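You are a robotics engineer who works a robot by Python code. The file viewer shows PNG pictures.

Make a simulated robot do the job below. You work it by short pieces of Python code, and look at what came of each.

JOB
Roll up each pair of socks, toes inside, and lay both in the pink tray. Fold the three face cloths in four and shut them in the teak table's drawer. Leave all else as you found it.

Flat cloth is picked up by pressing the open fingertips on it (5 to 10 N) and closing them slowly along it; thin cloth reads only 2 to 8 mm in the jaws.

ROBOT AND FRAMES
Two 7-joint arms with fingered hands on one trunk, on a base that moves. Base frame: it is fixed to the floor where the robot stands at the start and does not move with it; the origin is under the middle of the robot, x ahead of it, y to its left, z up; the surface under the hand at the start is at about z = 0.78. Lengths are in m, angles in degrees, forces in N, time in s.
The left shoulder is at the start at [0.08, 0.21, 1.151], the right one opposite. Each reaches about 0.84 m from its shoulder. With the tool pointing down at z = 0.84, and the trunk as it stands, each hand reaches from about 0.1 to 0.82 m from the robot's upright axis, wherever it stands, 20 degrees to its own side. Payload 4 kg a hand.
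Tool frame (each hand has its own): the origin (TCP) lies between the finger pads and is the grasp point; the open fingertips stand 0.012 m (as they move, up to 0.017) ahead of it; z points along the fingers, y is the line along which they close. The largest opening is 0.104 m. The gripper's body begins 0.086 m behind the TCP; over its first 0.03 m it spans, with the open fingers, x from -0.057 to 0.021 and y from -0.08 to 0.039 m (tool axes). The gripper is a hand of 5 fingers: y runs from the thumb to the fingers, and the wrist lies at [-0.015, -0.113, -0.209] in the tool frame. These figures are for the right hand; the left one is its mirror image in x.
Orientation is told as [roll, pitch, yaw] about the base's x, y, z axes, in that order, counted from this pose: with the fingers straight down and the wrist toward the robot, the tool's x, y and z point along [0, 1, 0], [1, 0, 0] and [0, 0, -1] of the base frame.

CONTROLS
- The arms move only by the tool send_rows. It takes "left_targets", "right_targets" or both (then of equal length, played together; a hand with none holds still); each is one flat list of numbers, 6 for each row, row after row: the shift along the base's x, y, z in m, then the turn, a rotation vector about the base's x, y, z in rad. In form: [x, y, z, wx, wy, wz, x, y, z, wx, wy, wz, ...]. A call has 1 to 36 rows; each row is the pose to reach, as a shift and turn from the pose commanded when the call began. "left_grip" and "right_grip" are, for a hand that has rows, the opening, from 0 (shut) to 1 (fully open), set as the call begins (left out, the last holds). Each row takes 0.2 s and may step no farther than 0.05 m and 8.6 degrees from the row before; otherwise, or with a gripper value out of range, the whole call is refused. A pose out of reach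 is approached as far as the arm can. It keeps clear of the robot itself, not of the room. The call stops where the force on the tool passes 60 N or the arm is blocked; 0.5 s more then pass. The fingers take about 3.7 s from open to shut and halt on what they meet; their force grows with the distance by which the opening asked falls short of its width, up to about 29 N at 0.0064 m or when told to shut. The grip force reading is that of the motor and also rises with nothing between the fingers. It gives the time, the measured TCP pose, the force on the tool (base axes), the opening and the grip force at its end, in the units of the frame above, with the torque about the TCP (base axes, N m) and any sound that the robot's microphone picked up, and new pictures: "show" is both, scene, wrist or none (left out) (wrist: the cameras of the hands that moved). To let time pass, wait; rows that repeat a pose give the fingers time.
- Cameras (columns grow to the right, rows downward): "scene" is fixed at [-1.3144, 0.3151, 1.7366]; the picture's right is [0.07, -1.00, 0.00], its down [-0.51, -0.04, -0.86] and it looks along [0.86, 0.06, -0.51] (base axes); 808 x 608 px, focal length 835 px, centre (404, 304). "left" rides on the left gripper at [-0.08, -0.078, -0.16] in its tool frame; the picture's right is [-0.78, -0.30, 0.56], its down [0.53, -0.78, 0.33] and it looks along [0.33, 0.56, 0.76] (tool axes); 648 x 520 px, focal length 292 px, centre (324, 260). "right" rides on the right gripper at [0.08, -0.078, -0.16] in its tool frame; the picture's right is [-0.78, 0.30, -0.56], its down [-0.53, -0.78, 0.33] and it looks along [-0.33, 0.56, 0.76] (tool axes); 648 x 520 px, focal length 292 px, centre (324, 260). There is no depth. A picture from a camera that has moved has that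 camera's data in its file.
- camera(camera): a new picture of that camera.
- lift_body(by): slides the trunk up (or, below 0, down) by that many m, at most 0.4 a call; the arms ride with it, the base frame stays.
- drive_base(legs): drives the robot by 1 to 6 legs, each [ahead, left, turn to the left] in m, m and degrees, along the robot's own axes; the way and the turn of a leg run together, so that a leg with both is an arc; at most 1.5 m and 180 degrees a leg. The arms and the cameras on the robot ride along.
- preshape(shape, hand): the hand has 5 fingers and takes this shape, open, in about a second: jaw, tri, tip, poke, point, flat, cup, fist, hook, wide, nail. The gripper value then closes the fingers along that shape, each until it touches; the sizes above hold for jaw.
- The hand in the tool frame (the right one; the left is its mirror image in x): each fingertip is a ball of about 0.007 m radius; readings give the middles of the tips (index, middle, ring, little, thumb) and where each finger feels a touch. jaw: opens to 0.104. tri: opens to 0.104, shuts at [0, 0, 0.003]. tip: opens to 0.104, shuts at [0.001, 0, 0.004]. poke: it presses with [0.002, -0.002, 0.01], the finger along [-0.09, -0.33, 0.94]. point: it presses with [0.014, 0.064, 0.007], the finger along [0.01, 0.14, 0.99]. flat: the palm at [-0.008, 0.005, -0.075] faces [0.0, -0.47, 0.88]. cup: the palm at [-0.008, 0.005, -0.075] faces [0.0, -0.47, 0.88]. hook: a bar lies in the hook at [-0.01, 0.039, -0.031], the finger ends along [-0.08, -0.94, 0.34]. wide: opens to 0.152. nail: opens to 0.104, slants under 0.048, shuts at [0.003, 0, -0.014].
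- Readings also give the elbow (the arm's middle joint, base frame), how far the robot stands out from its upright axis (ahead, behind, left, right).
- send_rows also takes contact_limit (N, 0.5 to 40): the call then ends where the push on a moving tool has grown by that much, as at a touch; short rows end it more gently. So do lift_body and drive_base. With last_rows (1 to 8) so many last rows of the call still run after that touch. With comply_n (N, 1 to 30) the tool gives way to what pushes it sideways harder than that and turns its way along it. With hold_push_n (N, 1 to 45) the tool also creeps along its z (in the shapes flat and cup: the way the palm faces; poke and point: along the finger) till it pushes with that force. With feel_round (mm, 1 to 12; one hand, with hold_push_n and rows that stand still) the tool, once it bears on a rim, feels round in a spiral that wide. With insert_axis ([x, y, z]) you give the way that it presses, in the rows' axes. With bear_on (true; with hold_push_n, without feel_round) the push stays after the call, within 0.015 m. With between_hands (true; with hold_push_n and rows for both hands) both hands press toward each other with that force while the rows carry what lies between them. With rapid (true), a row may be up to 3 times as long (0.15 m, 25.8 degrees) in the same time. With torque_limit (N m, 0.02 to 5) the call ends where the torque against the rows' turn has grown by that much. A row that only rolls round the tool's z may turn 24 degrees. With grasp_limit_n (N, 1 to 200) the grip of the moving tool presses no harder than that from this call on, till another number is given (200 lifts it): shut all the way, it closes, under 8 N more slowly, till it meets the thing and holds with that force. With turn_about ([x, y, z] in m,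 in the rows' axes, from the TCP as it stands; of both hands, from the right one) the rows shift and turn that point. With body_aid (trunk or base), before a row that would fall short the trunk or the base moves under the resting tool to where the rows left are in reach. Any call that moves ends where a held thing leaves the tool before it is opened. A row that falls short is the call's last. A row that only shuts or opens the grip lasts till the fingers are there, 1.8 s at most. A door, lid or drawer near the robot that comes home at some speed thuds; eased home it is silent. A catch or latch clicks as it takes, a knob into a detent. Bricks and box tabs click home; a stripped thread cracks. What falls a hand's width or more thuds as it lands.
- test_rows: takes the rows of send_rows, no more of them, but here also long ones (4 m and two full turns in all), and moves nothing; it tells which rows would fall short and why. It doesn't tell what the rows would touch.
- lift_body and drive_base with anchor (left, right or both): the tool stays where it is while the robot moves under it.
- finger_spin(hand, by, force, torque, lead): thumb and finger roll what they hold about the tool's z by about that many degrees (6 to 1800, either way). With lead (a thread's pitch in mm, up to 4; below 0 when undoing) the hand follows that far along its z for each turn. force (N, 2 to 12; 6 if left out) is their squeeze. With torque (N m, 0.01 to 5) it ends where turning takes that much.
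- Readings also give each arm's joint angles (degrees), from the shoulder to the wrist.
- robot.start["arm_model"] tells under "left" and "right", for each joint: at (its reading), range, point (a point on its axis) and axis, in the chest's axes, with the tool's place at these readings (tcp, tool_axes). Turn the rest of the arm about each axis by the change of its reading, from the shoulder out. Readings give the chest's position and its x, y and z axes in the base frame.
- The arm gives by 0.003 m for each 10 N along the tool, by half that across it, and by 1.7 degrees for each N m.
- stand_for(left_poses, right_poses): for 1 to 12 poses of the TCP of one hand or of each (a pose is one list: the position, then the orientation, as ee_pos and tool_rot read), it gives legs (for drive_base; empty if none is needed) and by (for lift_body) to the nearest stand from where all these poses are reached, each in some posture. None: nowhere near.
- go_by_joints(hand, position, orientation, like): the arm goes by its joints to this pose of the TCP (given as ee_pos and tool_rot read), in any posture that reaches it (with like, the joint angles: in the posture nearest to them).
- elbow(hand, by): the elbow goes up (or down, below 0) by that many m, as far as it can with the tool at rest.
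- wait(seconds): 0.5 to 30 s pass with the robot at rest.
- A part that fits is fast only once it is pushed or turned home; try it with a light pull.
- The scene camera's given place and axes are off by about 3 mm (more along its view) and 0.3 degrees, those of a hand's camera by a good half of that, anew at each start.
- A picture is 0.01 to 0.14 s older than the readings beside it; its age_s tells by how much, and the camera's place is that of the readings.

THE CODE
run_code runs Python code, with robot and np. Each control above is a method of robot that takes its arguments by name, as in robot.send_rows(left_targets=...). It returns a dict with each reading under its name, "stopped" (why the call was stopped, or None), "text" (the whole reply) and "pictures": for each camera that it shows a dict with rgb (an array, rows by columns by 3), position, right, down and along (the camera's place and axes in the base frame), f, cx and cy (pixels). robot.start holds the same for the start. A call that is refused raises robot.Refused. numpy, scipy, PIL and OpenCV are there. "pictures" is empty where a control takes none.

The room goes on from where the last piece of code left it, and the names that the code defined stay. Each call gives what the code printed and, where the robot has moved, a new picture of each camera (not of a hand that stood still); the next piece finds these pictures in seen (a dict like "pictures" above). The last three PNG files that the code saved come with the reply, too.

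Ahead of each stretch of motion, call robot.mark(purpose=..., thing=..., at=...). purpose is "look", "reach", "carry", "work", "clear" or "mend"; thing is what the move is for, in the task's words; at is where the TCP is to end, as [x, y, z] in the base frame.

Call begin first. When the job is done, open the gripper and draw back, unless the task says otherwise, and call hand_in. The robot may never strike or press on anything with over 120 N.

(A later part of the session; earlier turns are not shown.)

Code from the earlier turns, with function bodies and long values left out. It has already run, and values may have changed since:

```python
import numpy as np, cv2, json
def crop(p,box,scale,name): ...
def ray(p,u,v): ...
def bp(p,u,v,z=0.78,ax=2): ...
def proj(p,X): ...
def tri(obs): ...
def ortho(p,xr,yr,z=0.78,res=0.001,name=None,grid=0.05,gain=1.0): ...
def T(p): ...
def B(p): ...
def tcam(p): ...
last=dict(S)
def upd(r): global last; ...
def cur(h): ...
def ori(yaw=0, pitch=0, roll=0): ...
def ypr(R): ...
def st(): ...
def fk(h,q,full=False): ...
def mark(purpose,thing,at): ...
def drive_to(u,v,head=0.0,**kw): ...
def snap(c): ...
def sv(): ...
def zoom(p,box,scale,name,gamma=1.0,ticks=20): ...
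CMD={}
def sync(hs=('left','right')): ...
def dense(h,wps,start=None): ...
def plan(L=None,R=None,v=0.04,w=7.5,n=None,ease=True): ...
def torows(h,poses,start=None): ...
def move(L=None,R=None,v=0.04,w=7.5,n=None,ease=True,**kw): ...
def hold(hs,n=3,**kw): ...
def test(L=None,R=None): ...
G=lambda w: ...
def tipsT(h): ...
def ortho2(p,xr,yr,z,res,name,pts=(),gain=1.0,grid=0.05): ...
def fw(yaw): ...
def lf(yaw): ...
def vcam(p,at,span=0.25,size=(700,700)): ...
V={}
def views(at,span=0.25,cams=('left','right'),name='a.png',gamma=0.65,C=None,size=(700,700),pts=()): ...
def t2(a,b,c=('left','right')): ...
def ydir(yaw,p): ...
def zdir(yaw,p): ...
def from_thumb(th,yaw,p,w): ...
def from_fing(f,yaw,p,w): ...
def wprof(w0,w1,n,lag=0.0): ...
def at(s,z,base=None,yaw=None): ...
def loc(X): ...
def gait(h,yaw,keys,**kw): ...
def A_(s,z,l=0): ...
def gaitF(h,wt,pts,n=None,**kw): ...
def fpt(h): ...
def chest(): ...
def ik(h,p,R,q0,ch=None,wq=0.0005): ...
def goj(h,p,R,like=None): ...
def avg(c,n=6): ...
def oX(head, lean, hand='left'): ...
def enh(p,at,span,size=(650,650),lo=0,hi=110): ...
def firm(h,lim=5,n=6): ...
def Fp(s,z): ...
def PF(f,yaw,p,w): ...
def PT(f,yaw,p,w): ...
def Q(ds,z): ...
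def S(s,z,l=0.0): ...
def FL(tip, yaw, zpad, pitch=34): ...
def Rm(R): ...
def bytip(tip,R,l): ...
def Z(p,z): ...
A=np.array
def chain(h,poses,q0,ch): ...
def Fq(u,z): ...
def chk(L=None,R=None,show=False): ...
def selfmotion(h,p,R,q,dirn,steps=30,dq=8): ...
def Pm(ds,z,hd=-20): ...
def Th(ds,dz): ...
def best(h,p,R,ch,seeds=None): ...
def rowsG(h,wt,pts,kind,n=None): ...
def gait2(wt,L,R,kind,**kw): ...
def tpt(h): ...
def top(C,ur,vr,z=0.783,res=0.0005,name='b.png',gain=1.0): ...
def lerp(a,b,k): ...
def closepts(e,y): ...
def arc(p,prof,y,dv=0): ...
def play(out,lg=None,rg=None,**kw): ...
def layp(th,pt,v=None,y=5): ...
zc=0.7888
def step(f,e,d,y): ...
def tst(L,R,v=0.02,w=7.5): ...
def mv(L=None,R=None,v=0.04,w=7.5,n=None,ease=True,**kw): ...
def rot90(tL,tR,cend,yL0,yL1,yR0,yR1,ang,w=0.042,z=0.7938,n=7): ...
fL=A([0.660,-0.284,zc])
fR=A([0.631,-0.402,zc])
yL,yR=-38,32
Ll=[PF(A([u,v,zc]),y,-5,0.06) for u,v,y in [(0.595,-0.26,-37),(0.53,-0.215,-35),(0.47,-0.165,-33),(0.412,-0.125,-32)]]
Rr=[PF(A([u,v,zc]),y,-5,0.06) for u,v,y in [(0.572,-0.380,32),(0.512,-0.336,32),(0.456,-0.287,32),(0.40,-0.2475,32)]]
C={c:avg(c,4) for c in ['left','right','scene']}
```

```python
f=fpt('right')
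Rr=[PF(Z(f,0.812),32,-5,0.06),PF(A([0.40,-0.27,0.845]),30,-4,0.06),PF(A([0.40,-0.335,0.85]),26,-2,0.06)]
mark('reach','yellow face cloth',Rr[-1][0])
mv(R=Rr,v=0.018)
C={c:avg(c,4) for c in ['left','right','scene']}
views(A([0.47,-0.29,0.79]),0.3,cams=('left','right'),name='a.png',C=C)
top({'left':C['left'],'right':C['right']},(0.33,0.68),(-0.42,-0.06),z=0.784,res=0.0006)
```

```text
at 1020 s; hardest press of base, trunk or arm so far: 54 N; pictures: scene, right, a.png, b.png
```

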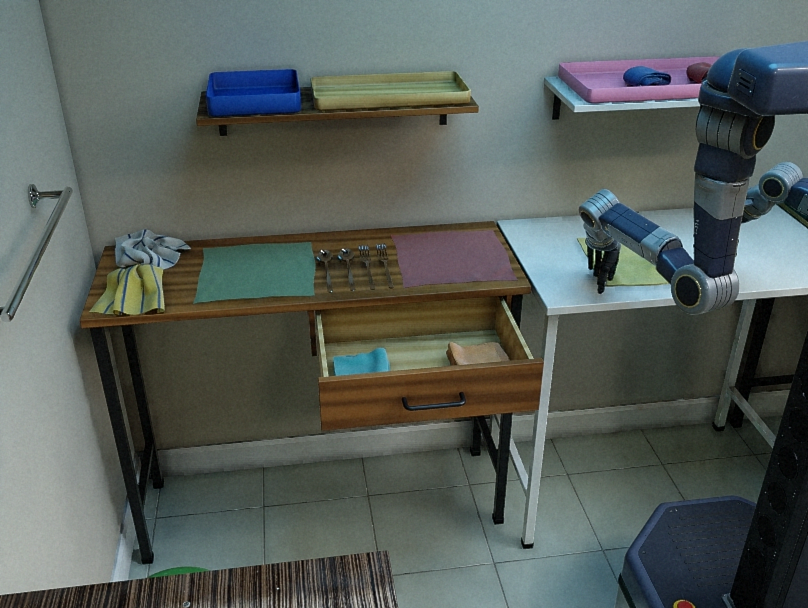

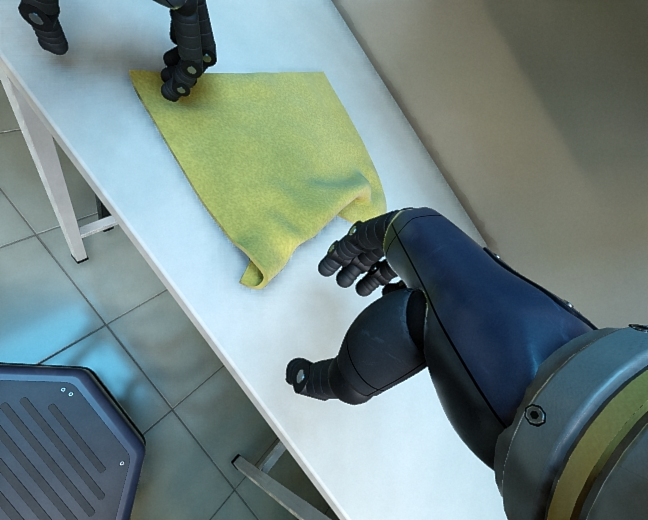

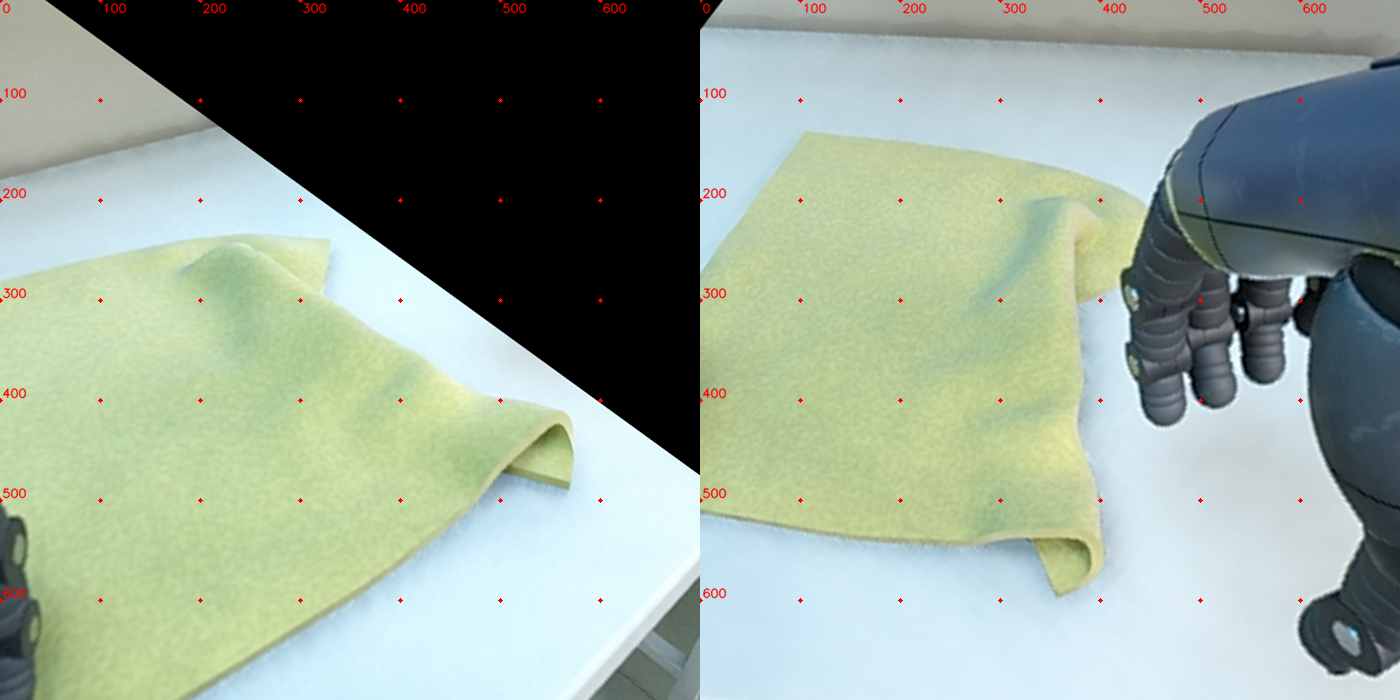

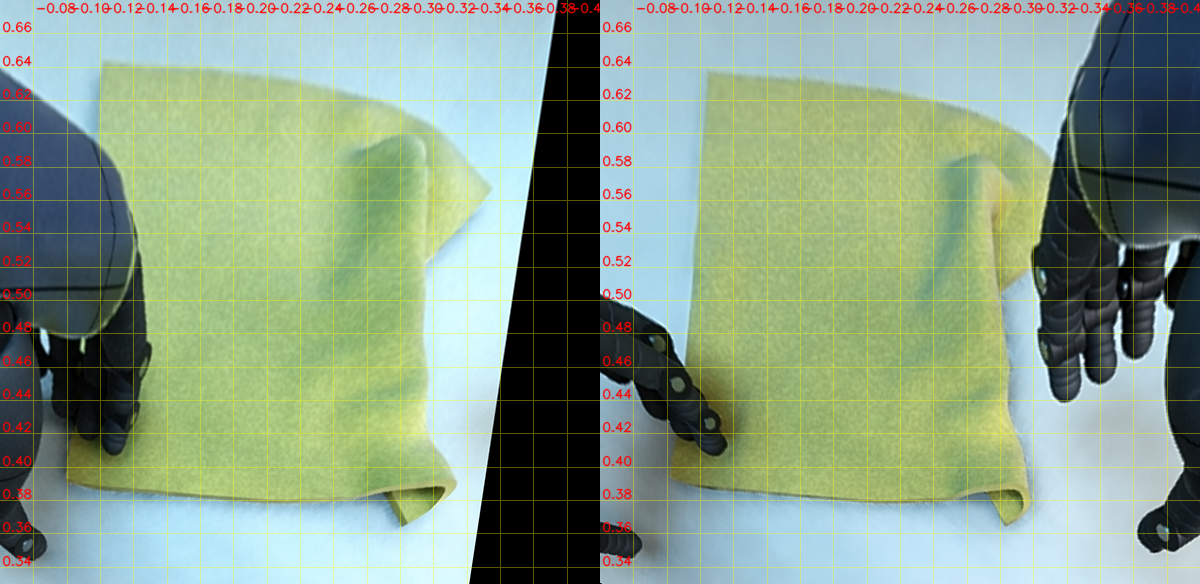

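```python
tip=t2((568,487),(357,594));t2((328,240),(450,210))
views(A([0.385,-0.305,0.79]),0.1,cams=('left','right'),name='a.png',C=C)
st()
```

```text
[ 0.366  -0.3029  0.7831] err 0.0002
[ 0.5409 -0.3306  0.8068] err 0.0054
t 1020.2 stopped None base [-0.0249 -0.366 ] 13.0 chest z 1.2806
left [ 0.3808 -0.1038  0.7972] [-31.9  -4.5  -0.1] F [ 1.6 -1.9  3.3] w 0.0607 gf 0.0 jaw q [-56.8, -3.8, 77.3, 93.5, 30.2, -73.3, -56.0] elb [ 0.025 -0.145  0.982]
right [ 0.3656 -0.3502  0.8557] [26.  -2.1  0.1] F [-1.2  3.   0.9] w 0.0607 gf 0.1 jaw q [-12.3, 1.1, -24.4, 102.4, -6.3, -69.1, 11.8] elb [ 0.048 -0.585  0.98 ]
at 1020 s; hardest press of base, trunk or arm so far: 54 N; pictures: a.png
```

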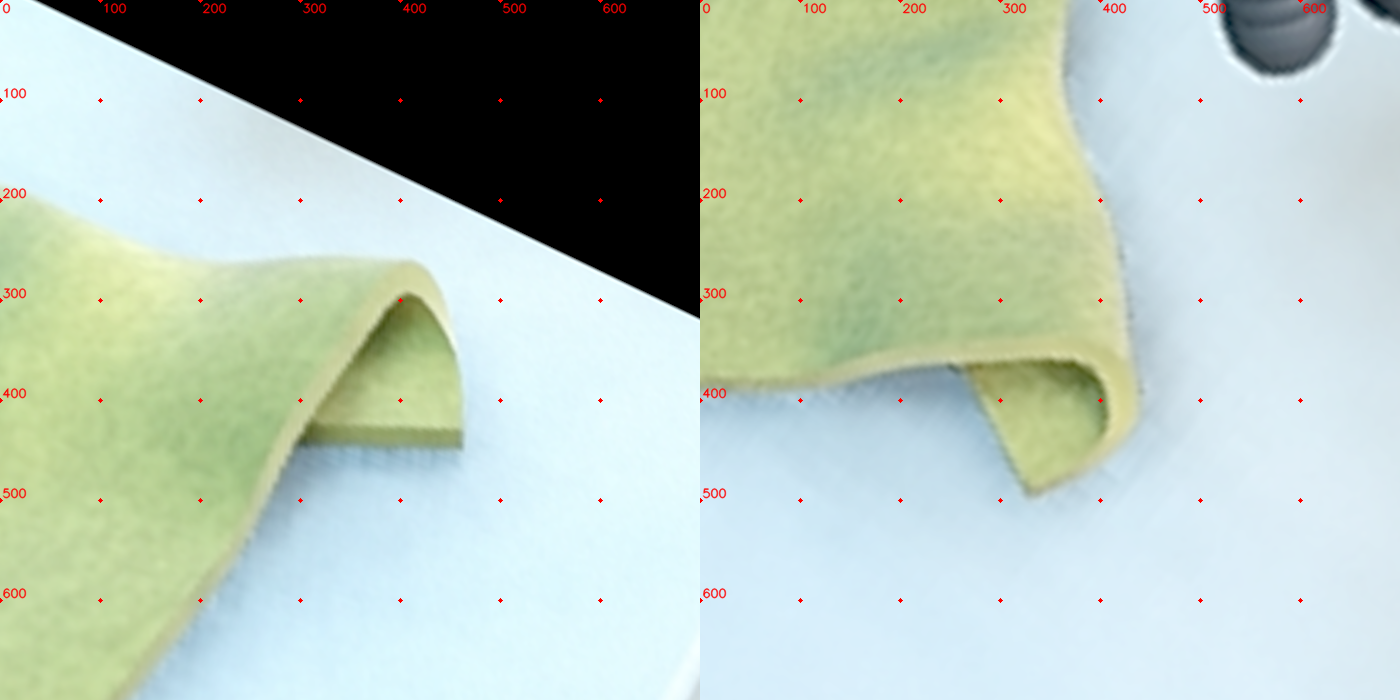

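```python
t2((408,278),(385,352));t2((408,278),(410,365));t2((330,385),(260,356))
ys,ps,ws=15,38,0.06
Rin=[PT(A([0.338,-0.345,0.825]),22,16,ws),PT(A([0.345,-0.312,0.80]),ys,34,ws),PT(A([0.362,-0.305,0.7935]),ys,ps,ws),PT(A([0.392,-0.300,0.793]),ys,ps,ws)]
Rsw=[PT(A([0.396,-0.32,0.7945]),ys,ps,ws),PT(A([0.398,-0.345,0.799]),ys,ps,ws),PT(A([0.396,-0.385,0.803]),ys,ps,ws)]
tst(None,Rin+Rsw,v=0.015)
# camera and body clearance to the left hand
def camp(h,P): return P[0]+P[1]@A([-0.08 if h=='left' else 0.08,-0.078,-0.16])
print(camp('left',CMD['left']),[camp('right',x).round(3) for x in Rin])
```

```text
[ 0.3786 -0.31    0.8024] err 0.0001
[ 0.3796 -0.3135  0.7988] err 0.0010
[ 0.3808 -0.2926  0.795 ] err 0.0000
18 every row is in reach
[ 0.2842 -0.1394  0.9622] [array([ 0.23 , -0.302,  0.971]), array([ 0.204, -0.267,  0.912]), array([ 0.214, -0.262,  0.897]), array([ 0.244, -0.257,  0.897])]
at 1020 s; hardest press of base, trunk or arm so far: 54 N; pictures: scene
```

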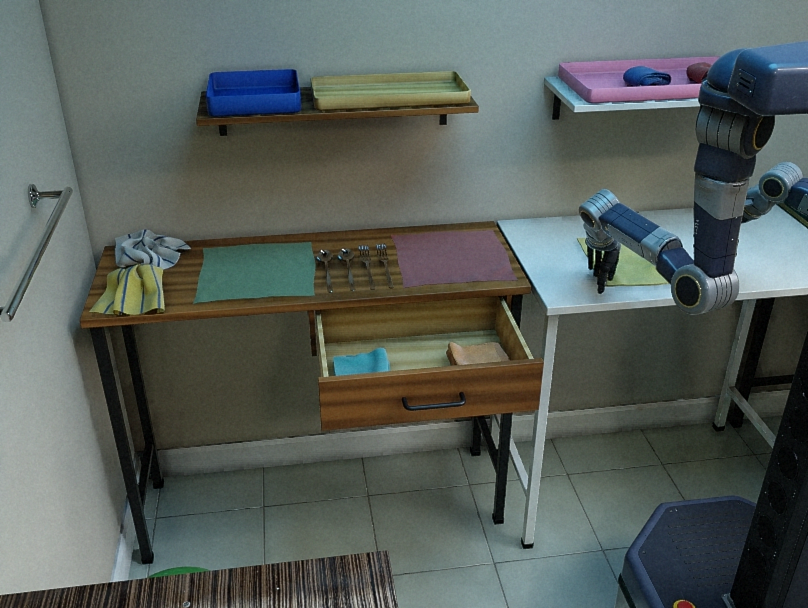

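```python
Rin=[PT(A([0.338,-0.348,0.825]),22,16,ws),PT(A([0.345,-0.317,0.80]),ys,34,ws),PT(A([0.362,-0.309,0.7925]),ys,ps,ws),PT(A([0.388,-0.305,0.7922]),ys,ps,ws)]
mark('work','yellow face cloth',Rin[-1][0])
mv(R=Rin,v=0.014)
print(tipsT('right')[4],T(last['right_wrist_force']))
C={c:avg(c,3) for c in ['left','right']}
views(A([0.40,-0.305,0.79]),0.16,cams=('left','right'),name='a.png',C=C)
```

```text
[ 0.3871 -0.3043  0.7917] [-0.0845  3.8069  1.6   ]
at 1023 s; hardest press of base, trunk or arm so far: 54 N; pictures: scene, right, a.png
```

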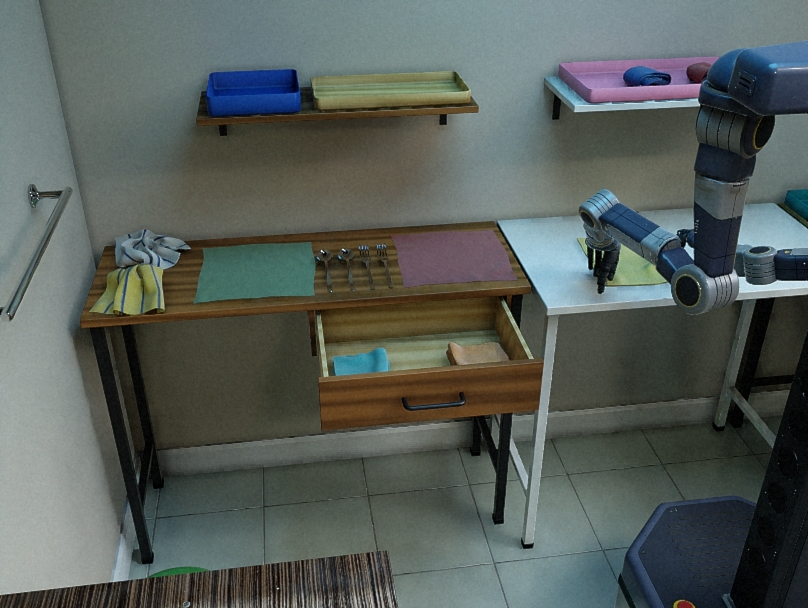

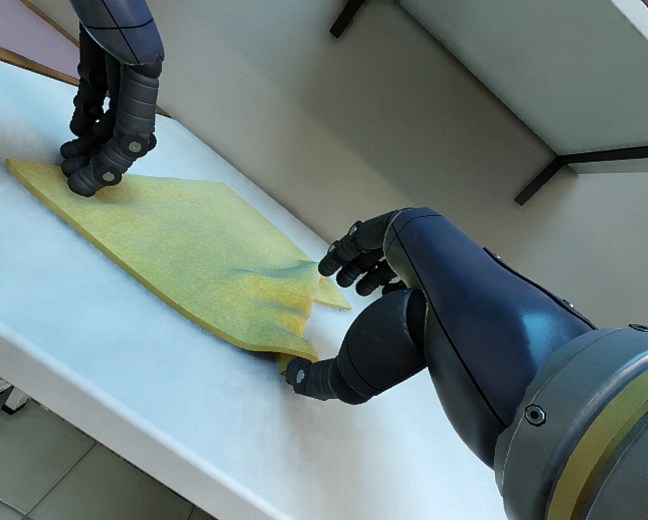

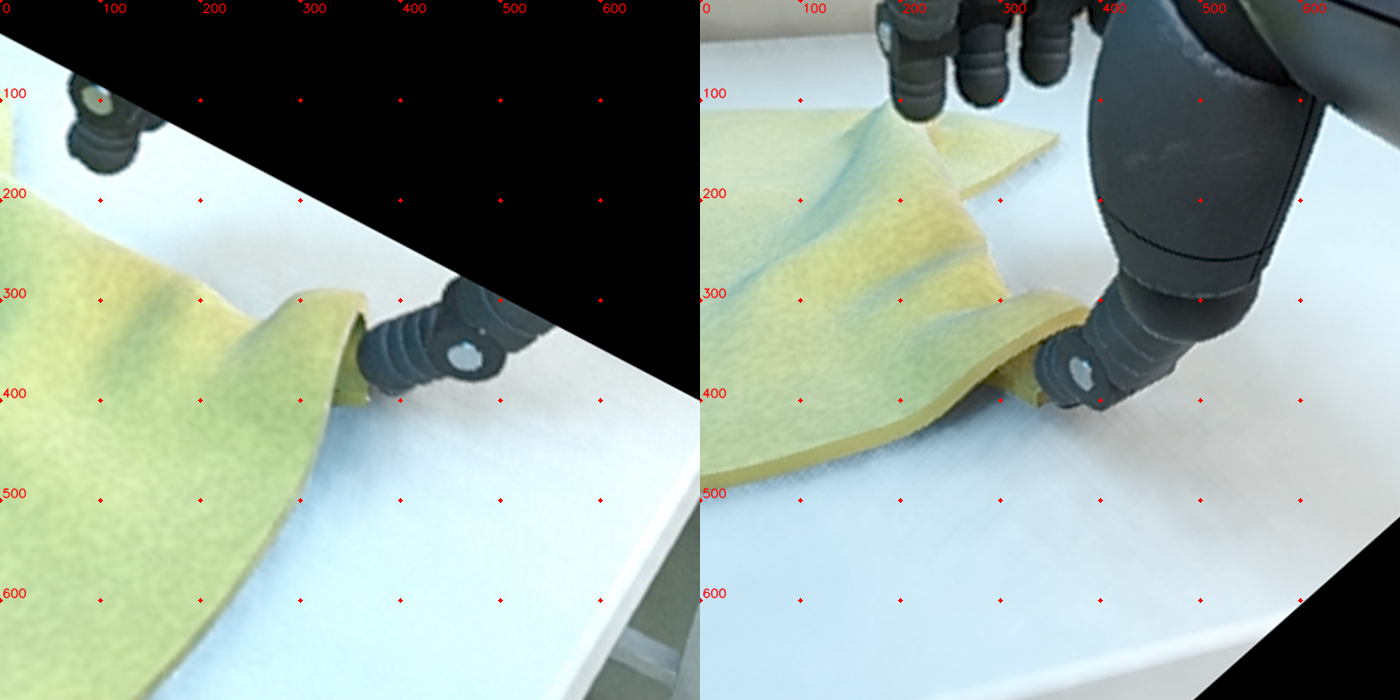

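```python
top({'left':C['left']},(0.33,0.68),(-0.42,-0.06),z=0.784,res=0.0006)
cb=bp(V['right'],358,136,0.784);print('back corner',cb)
t0=A([0.566,-0.334,0.789])
Rr=[PT(A([0.378,-0.315,0.80]),15,36,0.055),PT(A([0.40,-0.345,0.835]),14,28,0.045),PT(A([0.50,-0.35,0.84]),12,20,0.04),PT(Z(t0,0.815),10,16,0.04)]
mark('work','yellow face cloth',Rr[-1][0])
mv(R=Rr,v=0.025,rg=G(0.04))
C={c:avg(c,3) for c in ['left','right']}
th=tipsT('right')[4];print(th)
views(A([0.55,-0.32,0.79]),0.2,cams=('left','right'),name='a.png',C=C,pts=[Z(th,0.783)])
```

```text
back corner [ 0.5604 -0.3531  0.784 ]
[ 0.5655 -0.3317  0.8151]
at 1026 s; hardest press of base, trunk or arm so far: 54 N; pictures: scene, right, b.png, a.png
```

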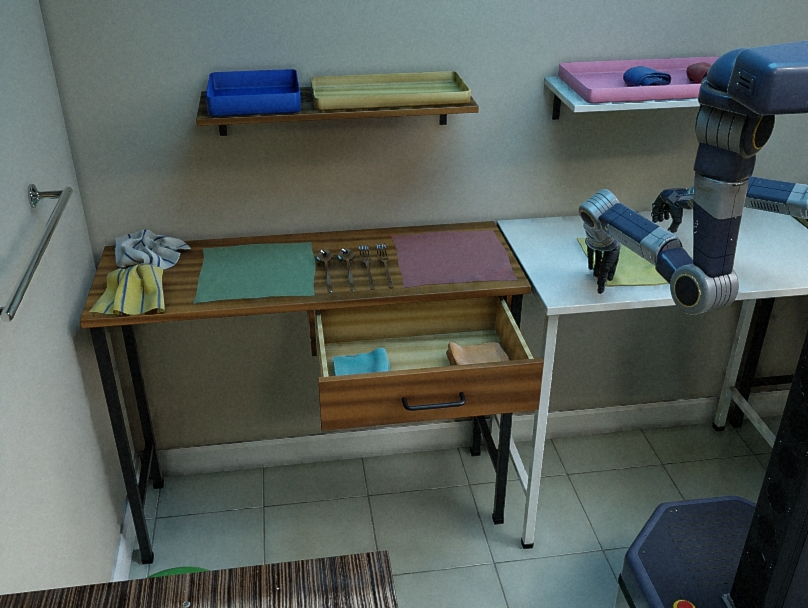

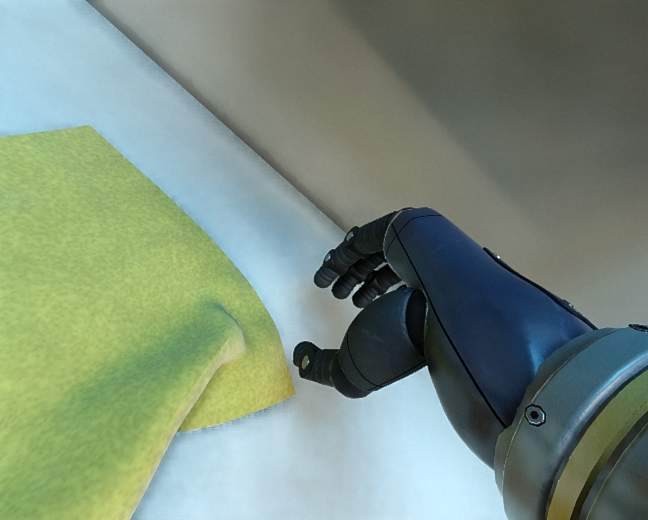

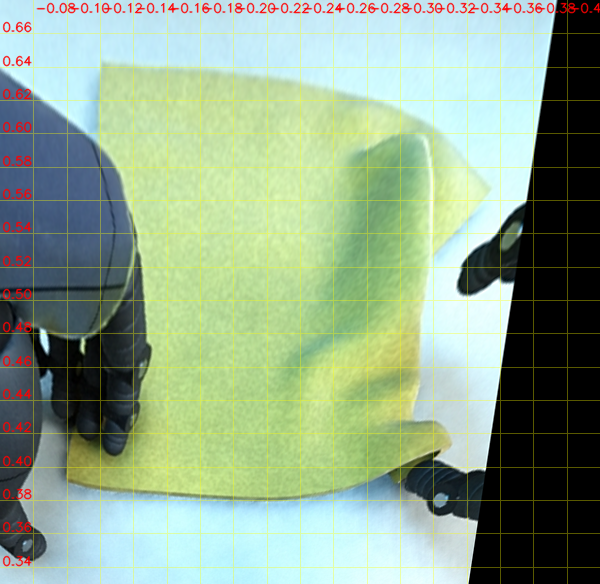

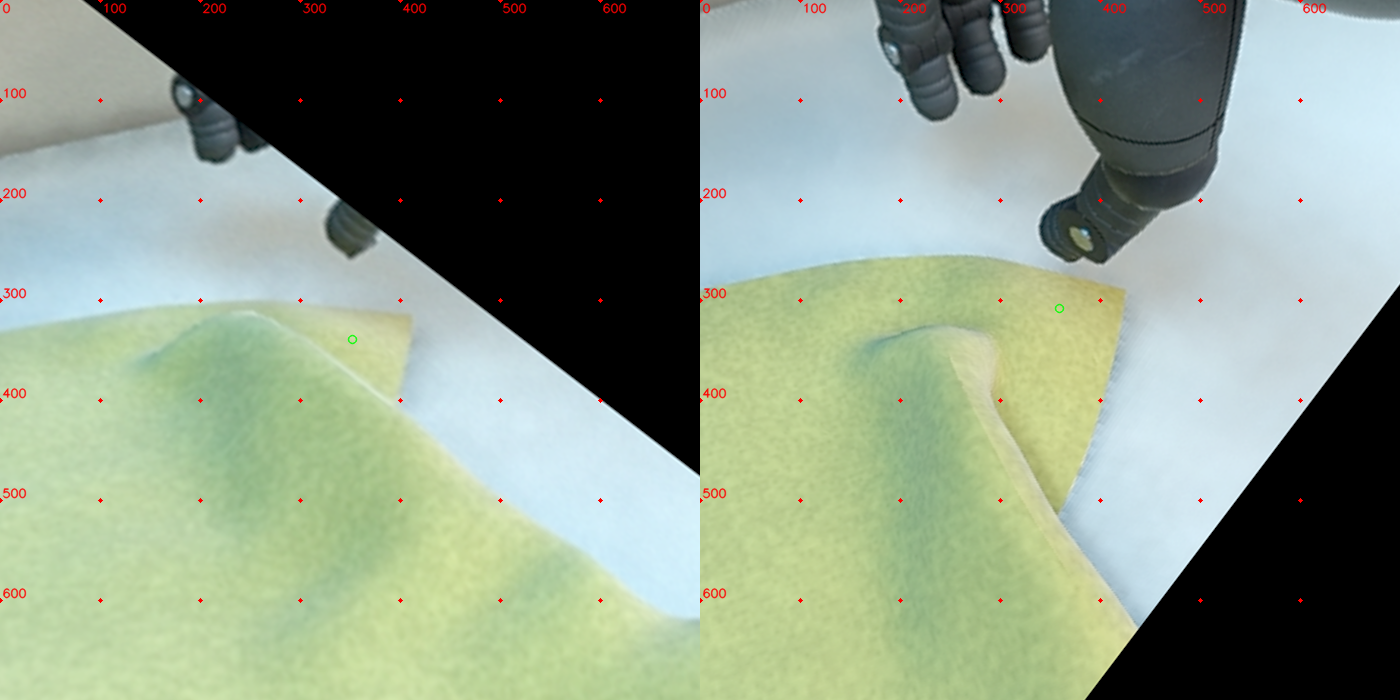

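```python
t0=A([0.563,-0.333,0.7886])
mv(R=[PT(Z(t0,0.798),10,16,0.04),PT(t0,10,16,0.04)],v=0.012)
print(T(last['right_wrist_force']))
Rr=[PT(A([0.582,-0.348,0.7886]),26,16,0.04),PT(A([0.601,-0.358,0.7886]),42,16,0.04)]
mv(R=Rr,v=0.008,w=5)
st()
C={c:avg(c,3) for c in ['left','right']}
top({'left':C['left'],'right':C['right']},(0.33,0.68),(-0.42,-0.06),z=0.784,res=0.0006)
```

```text
[0.0153 2.8635 5.5   ]
t 1029.6 stopped None base [-0.025  -0.3661] 13.0 chest z 1.2819
left [ 0.3805 -0.1037  0.7974] [-31.9  -4.5   0. ] F [ 0.8 -1.8  3.7] w 0.0609 gf 0.1 jaw q [-56.8, -4.1, 77.1, 93.3, 30.4, -73.0, -55.8] elb [ 0.025 -0.144  0.983]
right [ 0.6207 -0.3396  0.8019] [42.  16.  -0.1] F [-4.   4.5  7.2] w 0.0384 gf 0.1 jaw q [7.3, 47.2, -68.2, 37.3, 78.3, -17.9, -36.9] elb [ 0.269 -0.618  1.073]
at 1030 s; hardest press of base, trunk or arm so far: 54 N; pictures: scene, right, b.png
```

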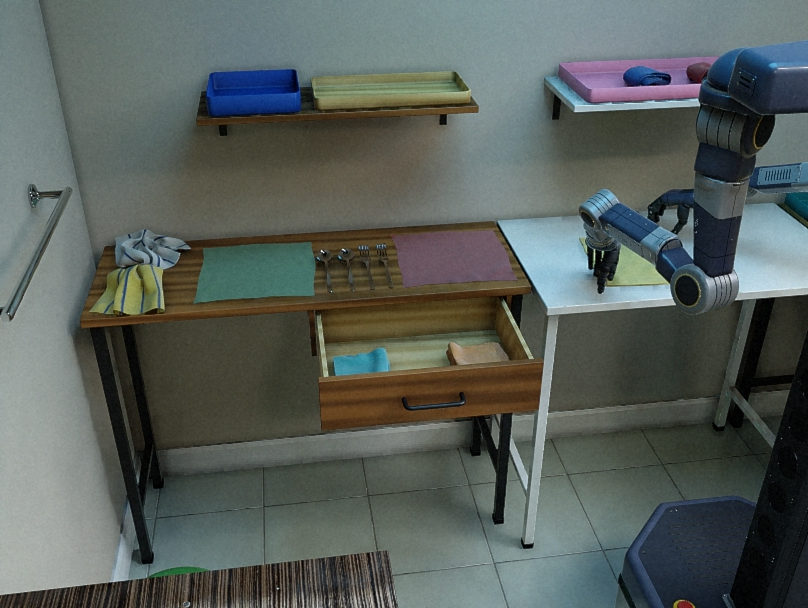

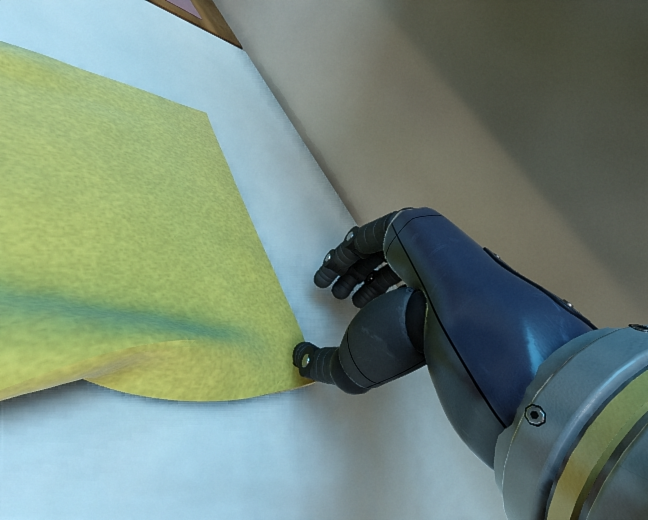

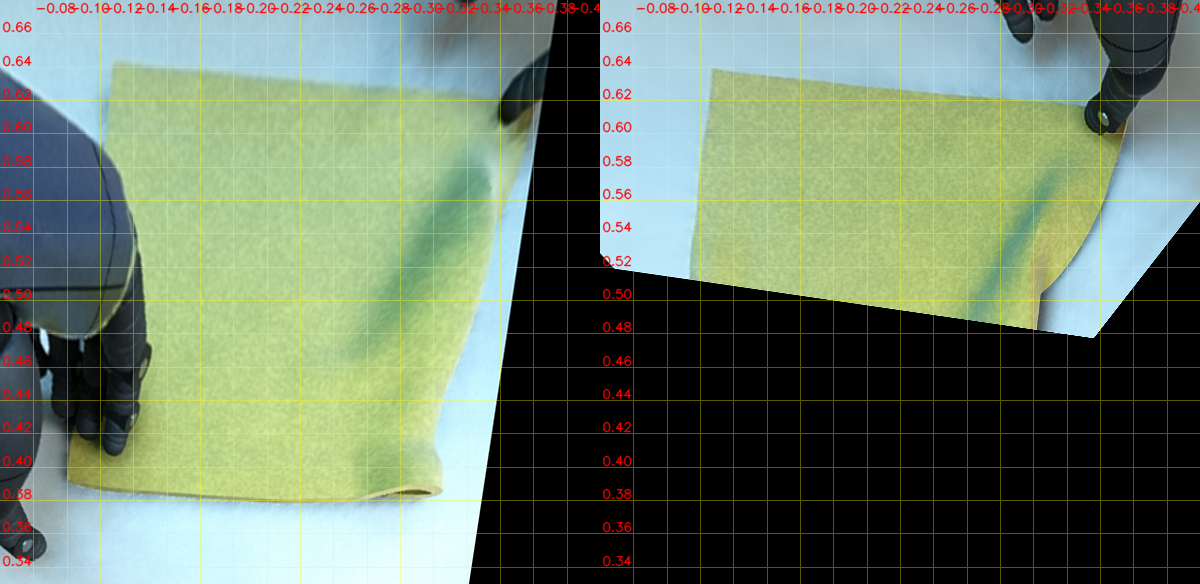

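```python
f=fpt('left');t=tpt('right')
Ll=[PF(Z(f+A([0.002,0.03,0]),zc),-30,-5,0.06),PF(Z(f+A([0.004,0.058,0]),zc),-28,-5,0.06)]
Rr=[PT(Z(t+A([0.006,0.033,0]),0.7895),42,16,0.04),PT(Z(t+A([0.014,0.068,0]),0.7895),42,16,0.04)]
mark('work','yellow face cloth',Rr[-1][0])
mv(L=Ll,R=Rr,v=0.012)
st()
C={c:avg(c,3) for c in ['left','right']}
top({'left':C['left'],'right':C['right']},(0.33,0.68),(-0.36,0.0),z=0.784,res=0.0006)
```

```text
t 1031.7 stopped None base [-0.0249 -0.366 ] 13.0 chest z 1.2814
left [ 0.3836 -0.0486  0.7975] [-28.   -4.7  -0.1] F [ 2.  -3.1  3.9] w 0.0607 gf 0.0 jaw q [-34.0, 12.2, 78.1, 89.2, 19.1, -82.2, -74.2] elb [ 0.094 -0.203  0.987]
right [ 0.6363 -0.2717  0.8019] [42.1 15.9 -0.2] F [-2.2  1.4  5.5] w 0.0395 gf 0.2 jaw q [-11.1, 52.7, -59.0, 19.4, 88.7, -15.2, -46.1] elb [ 0.289 -0.545  1.092]
at 1032 s; hardest press of base, trunk or arm so far: 54 N; pictures: scene, right, left, b.png
```

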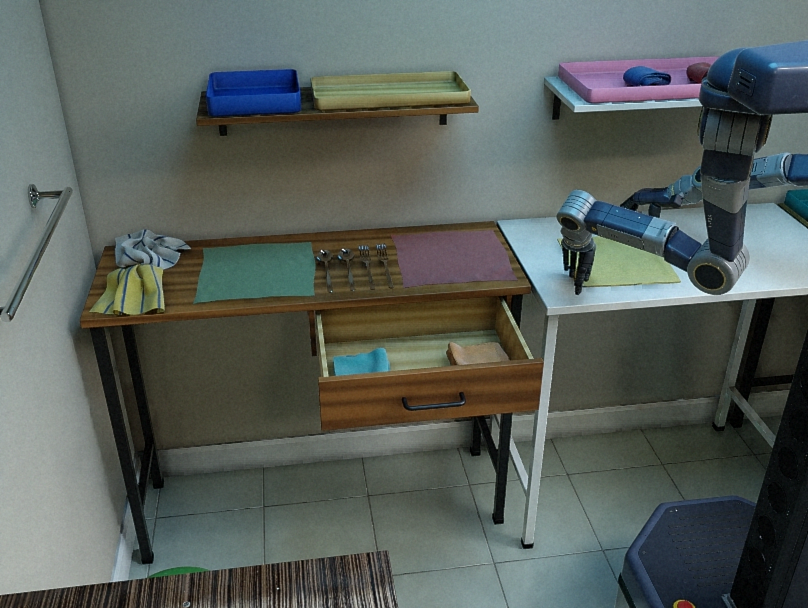

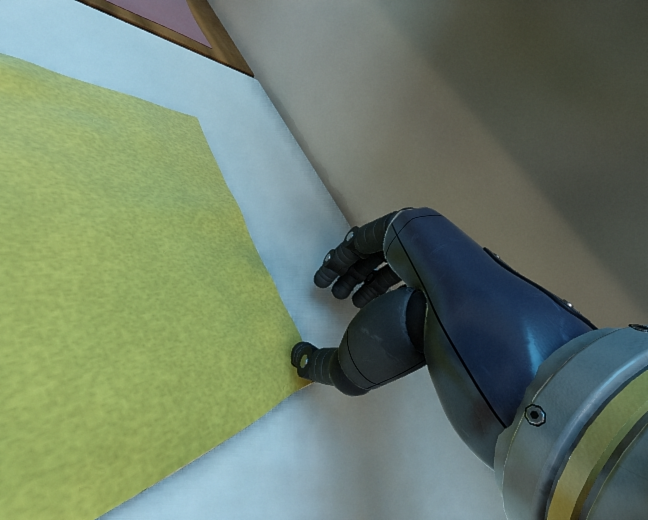

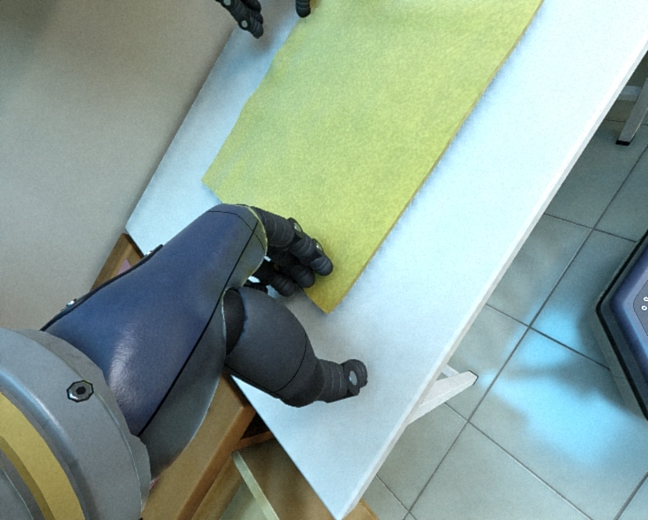

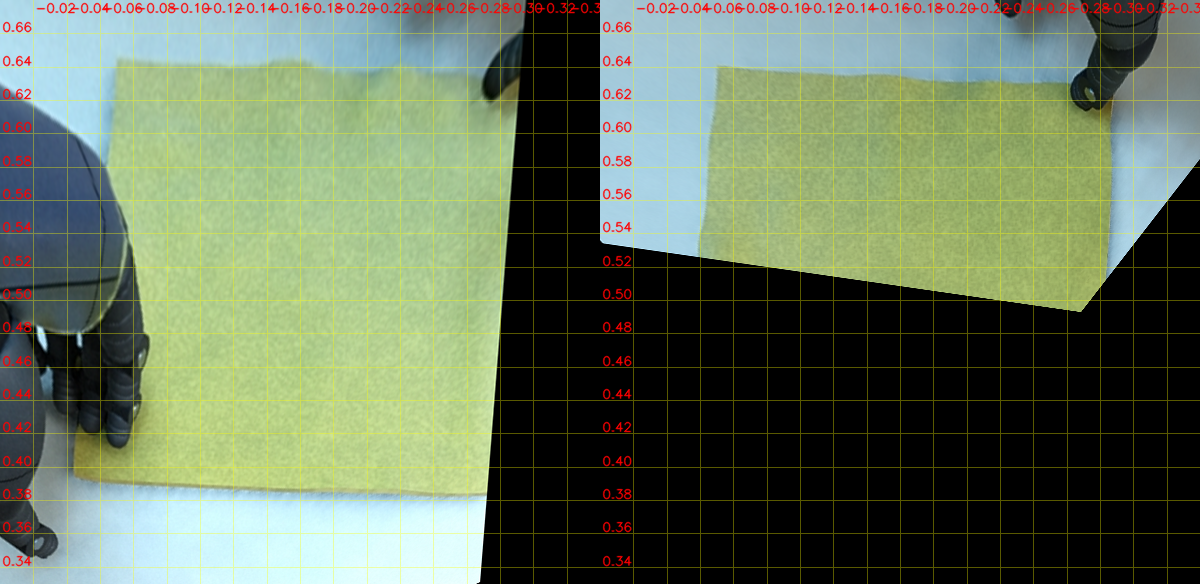

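```python
f=fpt('left');t=tpt('right')
fL=A([0.429,-0.075,zc]);fR=A([0.421,-0.263,zc])
Ll=[PF(Z(f,0.803),-28,-5,0.06),PF(Z(f+A([0.002,0,0]),0.815),-27,-5,0.06),PF(Z(lerp(f,fL,0.7),0.822),-24,-5,0.06),PF(Z(fL,0.822),-22,-5,0.06)]
Rr=[PT(Z(t,0.808),42,16,0.04),PT(Z(t-A([0.01,0,0]),0.83),40,14,0.045),PF(A([0.54,-0.26,0.842]),30,3,0.06),PF(Z(fR,0.822),22,-5,0.06)]
mark('reach','yellow face cloth',PF(fR,22,-5,0.06)[0])
mv(L=Ll,R=Rr,v=0.025,rg=G(0.06))
r=drive_to(-0.022,-0.195,anchor='both');sync();print(r['stopped'])
st();print(fpt('left'),fpt('right'))
C={c:avg(c,3) for c in ['left','right']}
top({'left':C['left'],'right':C['right']},(0.33,0.68),(-0.36,0.0),z=0.784,res=0.0006)
```

```text
None
t 1041.0 stopped None base [-0.0174 -0.1928] 11.9 chest z 1.2812
left [ 0.3941 -0.0594  0.8296] [-22.3  -5.   -0. ] F [ 0.7 -1.8 -1.2] w 0.0607 gf 0.0 jaw q [-67.1, -8.4, 55.0, 103.1, 11.9, -66.4, -9.2] elb [0.025 0.063 0.986]
right [ 0.3862 -0.2749  0.8298] [22.  -4.9 -0.1] F [-2.5  2.5  1. ] w 0.0598 gf 0.1 jaw q [65.6, 29.2, -109.3, 102.2, 12.8, -62.7, 28.1] elb [ 0.104 -0.548  1.023]
[ 0.4287 -0.0736  0.8223] [ 0.4204 -0.2611  0.8226]
at 1041 s; hardest press of base, trunk or arm so far: 54 N; pictures: scene, right, left, b.png
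```

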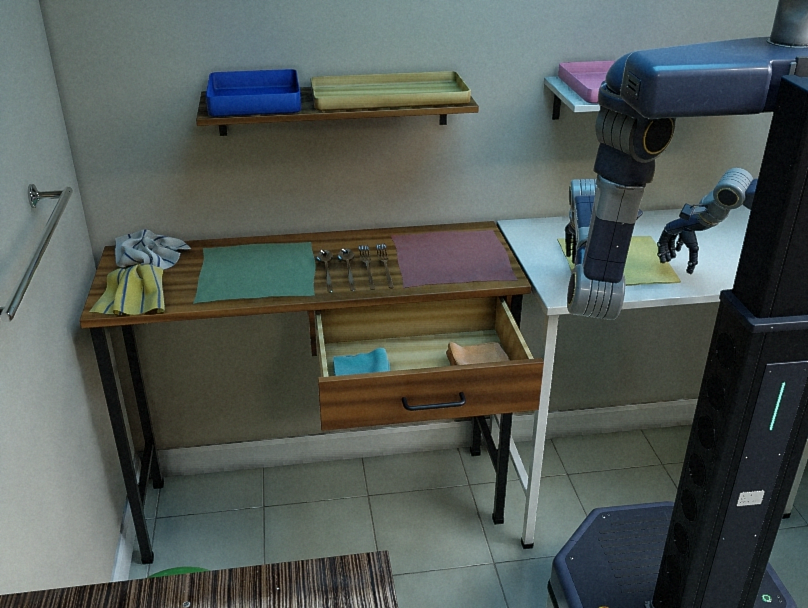

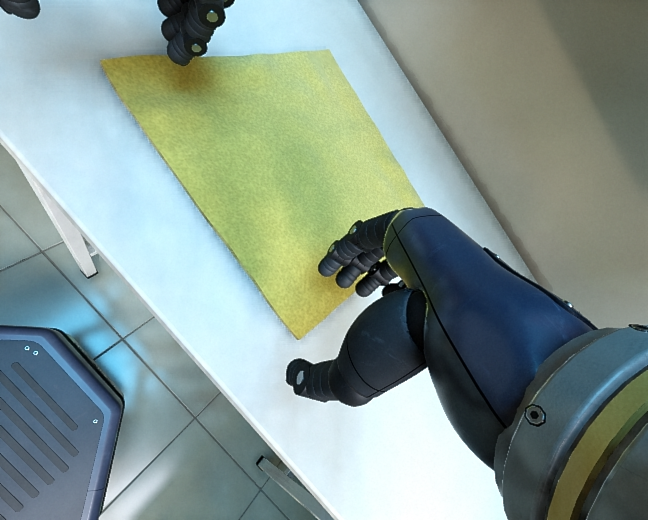

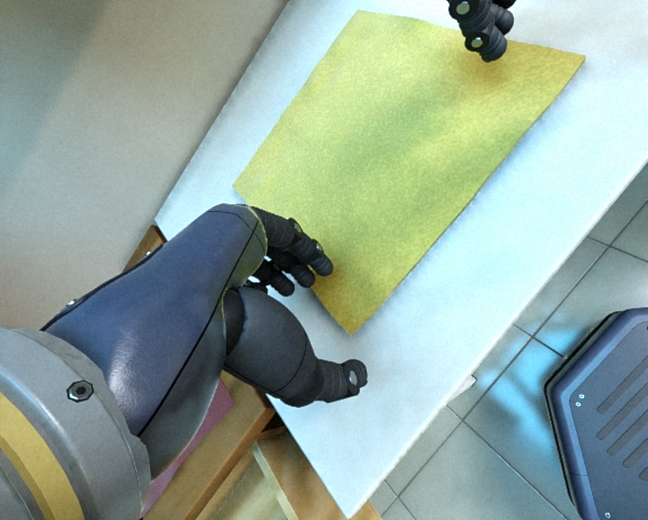

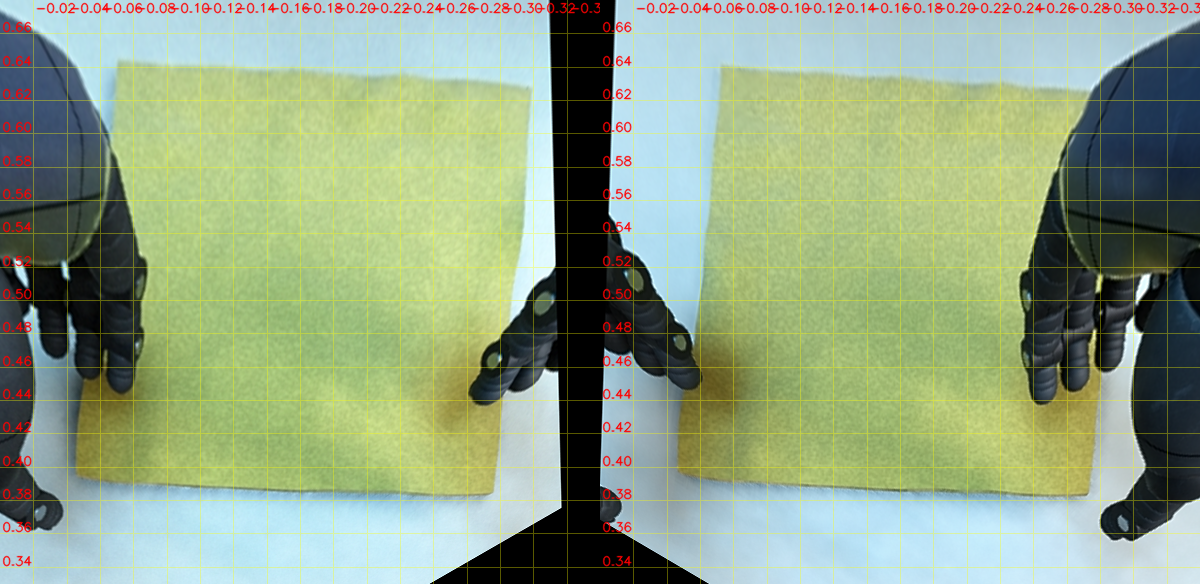

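```python
fL=A([0.430,-0.076,zc]);fR=A([0.421,-0.268,zc]);eL=A([0.322,-0.097,0.7885]);eR=A([0.3232,-0.294,0.7885])
ks=[(0.25,-5),(0.46,-3),(0.62,8),(0.78,24),(0.9,38),(1,50)]
landL=[PF(Z(fL,0.80),-22,-5,0.06),PF(fL,-22,-5,0.06)];landR=[PF(Z(fR,0.80),22,-5,0.06),PF(fR,22,-5,0.06)]
dL=[PF(lerp(fL,eL,k),-22,pt,0.06) for k,pt in ks];dR=[PF(lerp(fR,eR,k),22,pt,0.06) for k,pt in ks]
print([ (x[0]-0.0375*x[1][:,1]).round(3) for x in dL])
pf=[(0.320,0.812,44),(0.336,0.838,30),(0.372,0.868,14),(0.415,0.876,2),(0.448,0.848,-3),(0.472,0.824,-4)]
tst(landL+dL+[(A([u,-0.096,z]),ori(-22,pt)) for u,z,pt in pf],landR+dR+[(A([u,-0.294,z]),ori(22,pt)) for u,z,pt in pf],v=0.03,w=8)
```

```text
[array([ 0.334, -0.053,  0.799]), array([ 0.311, -0.058,  0.797]), array([ 0.294, -0.061,  0.782]), array([ 0.281, -0.066,  0.762]), array([ 0.276, -0.072,  0.746]), array([ 0.274, -0.078,  0.734])]
24 right hand would fall short: row 7, 8, 9, 10, 11, 12, 13, 14, 15, 16 (row 7: joint 3 at its end (1 is at the shoulder); short by 0.007 m and 5.0 degrees; another posture of the arm reaches the last pose; with body_aid the robot looks for a place from which the
at 1041 s; hardest press of base, trunk or arm so far: 54 N; pictures: scene
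```

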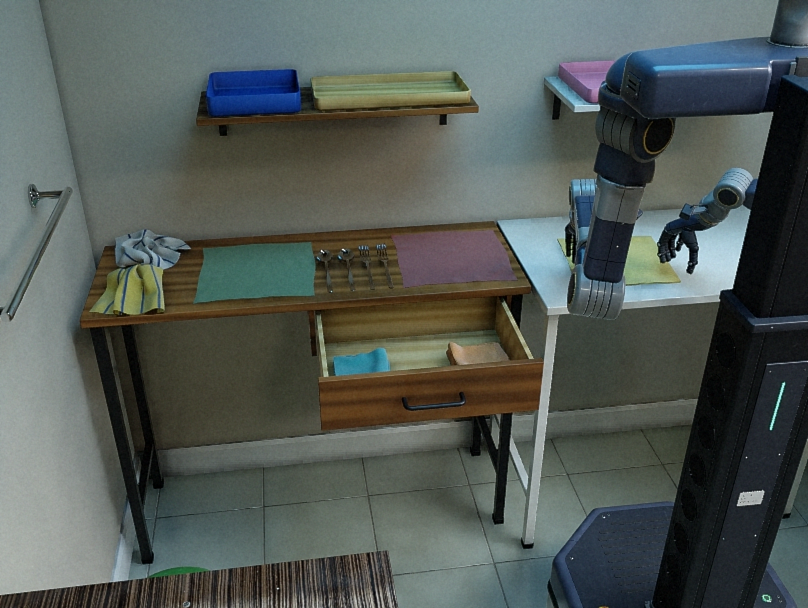

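```python
p,R=CMD['right'];q=A(last['right_joint angles'])
for x in selfmotion('right',p,R,q,A([0,-1,0,0,0,0,0.]),steps=24,dq=10)[::2]: print(x)
```

```text
(array([  69.,   23., -108.,  102.,   11.,  -64.,   21.]), array([ 0.084, -0.526,  1.008]))
(array([  80.,   13., -110.,  102.,    7.,  -66.,   10.]), array([ 0.052, -0.48 ,  0.99 ]))
(array([  95.,    7., -119.,  102.,    5.,  -66.,    3.]), array([ 0.037, -0.449,  0.985]))
(array([ 110.,    5., -131.,  102.,    4.,  -67.,   -0.]), array([ 0.031, -0.435,  0.983]))
(array([ 124.,    4., -144.,  102.,    3.,  -67.,   -2.]), array([ 0.028, -0.427,  0.983]))
(array([ 139.,    3., -158.,  102.,    3.,  -67.,   -3.]), array([ 0.026, -0.421,  0.983]))
(array([ 153.,    3., -172.,  102.,    2.,  -67.,   -4.]), array([ 0.025, -0.416,  0.983]))
(array([ 168.,    3., -186.,  102.,    2.,  -67.,   -5.]), array([ 0.023, -0.412,  0.983]))
(array([ 182.,    3., -199.,  102.,    2.,  -67.,   -6.]), array([ 0.022, -0.408,  0.983]))
(array([ 197.,    4., -213.,  102.,    1.,  -67.,   -7.]), array([ 0.02 , -0.402,  0.983]))
(array([ 211.,    5., -227.,  102.,    1.,  -67.,   -9.]), array([ 0.018, -0.394,  0.983]))
(array([ 226.,    7., -239.,  102.,   -0.,  -67.,  -11.]), array([ 0.015, -0.381,  0.984]))
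at 1041 s; hardest press of base, trunk or arm so far: 54 N; pictures: none, as the robot has not moved
```

```python
c,Rc=chest();q0=A(last['right_joint angles'])
for dz,seed in [(0,[10,-5,-25,103,5,-66,-5]),(0,[-20,-8,0,103,5,-66,-5]),(0.02,[20,-5,-40,103,5,-66,-5]),(0,[0,-8,-20,103,0,-66,0])]:
    q1,e1,a1,pts=ik('right',p+A([0,0,dz]),R,seed,wq=0.002)
    P=np.array([c+Rc@fk('right',q0+(q1-q0)*k)[0] for k in np.linspace(0,1,9)])
    print(q1.round(0),round(e1,4),pts[3].round(2),'min z',P[:,2].min().round(3),'mid',P[4].round(3))
```

```text
[  9.  -4. -26. 102.   2. -67.  -6.] 0.0 [ 0.02 -0.41  0.98] min z 0.83 mid [ 0.44  -0.223  0.894]
[-19.  -3.   1. 102.   2. -67.  -4.] 0.0 [ 0.02 -0.41  0.98] min z 0.83 mid [ 0.447 -0.198  0.914]
[ 22.  -3. -38. 105.   1. -71.  -6.] 0.0001 [ 0.03 -0.4   0.98] min z 0.83 mid [ 0.432 -0.234  0.892]
[  1.  -3. -18. 102.   2. -67.  -6.] 0.0001 [ 0.02 -0.41  0.98] min z 0.83 mid [ 0.443 -0.216  0.9  ]
at 1041 s; hardest press of base, trunk or arm so far: 54 N; pictures: none, as the robot has not moved
```

```python
q1,e1,a1,pts=ik('right',p,R,[22,-3,-38,103,1,-67,-6],wq=0.002)
goj('right',p,R,like=q1);print(last['stopped'],last['right_joint angles'])
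ok=tst(landL+dL+[(A([u,-0.096,z]),ori(-22,pt)) for u,z,pt in pf],landR+dR+[(A([u,-0.294,z]),ori(22,pt)) for u,z,pt in pf],v=0.02,w=7)
if ok:
    mv(L=landL,R=landR,v=0.012)
    print(T(last['left_wrist_force']),T(last['right_wrist_force']))
    mark('work','yellow face cloth',dR[-1][0])
    mv(L=dL,R=dR,v=0.014,w=6)
    st();print(tipsT('left')[:2],tipsT('right')[:2])
    C={c:avg(c,3) for c in ['left','right']}
    views(A([0.31,-0.2,0.78]),0.4,cams=('left','right'),name='b.png',C=C)
```

```text
None [23.8, -4.8, -38.9, 102.3, 1.6, -66.5, -8.4]
32 every row is in reach
[ 0.6116 -1.8751  3.8   ] [-1.7954  2.5449  4.6   ]
t 1049.3 stopped None base [-0.0173 -0.1929] 11.9 chest z 1.2812
left [ 0.2957 -0.0872  0.7639] [-22.1  50.3  -0. ] F [-0.8 -1.5  4.5] w 0.0628 gf 0.1 jaw q [-3.6, -31.7, -0.5, 69.1, -22.5, 51.9, 13.2] elb [-0.113  0.031  1.037]
right [ 0.2979 -0.3058  0.7639] [21.6 50.1 -0. ] F [1.1 5.4 2.9] w 0.0596 gf 0.0 jaw q [-70.1, -33.8, 5.9, 69.2, 51.5, 60.2, -24.8] elb [-0.007 -0.573  1.043]
[[ 0.3192 -0.1038  0.7896]
 [ 0.3256 -0.086   0.7904]] [[ 0.3206 -0.291   0.7898]
 [ 0.3272 -0.3066  0.7892]]
at 1050 s; hardest press of base, trunk or arm so far: 54 N; pictures: scene, right, left, b.png
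```

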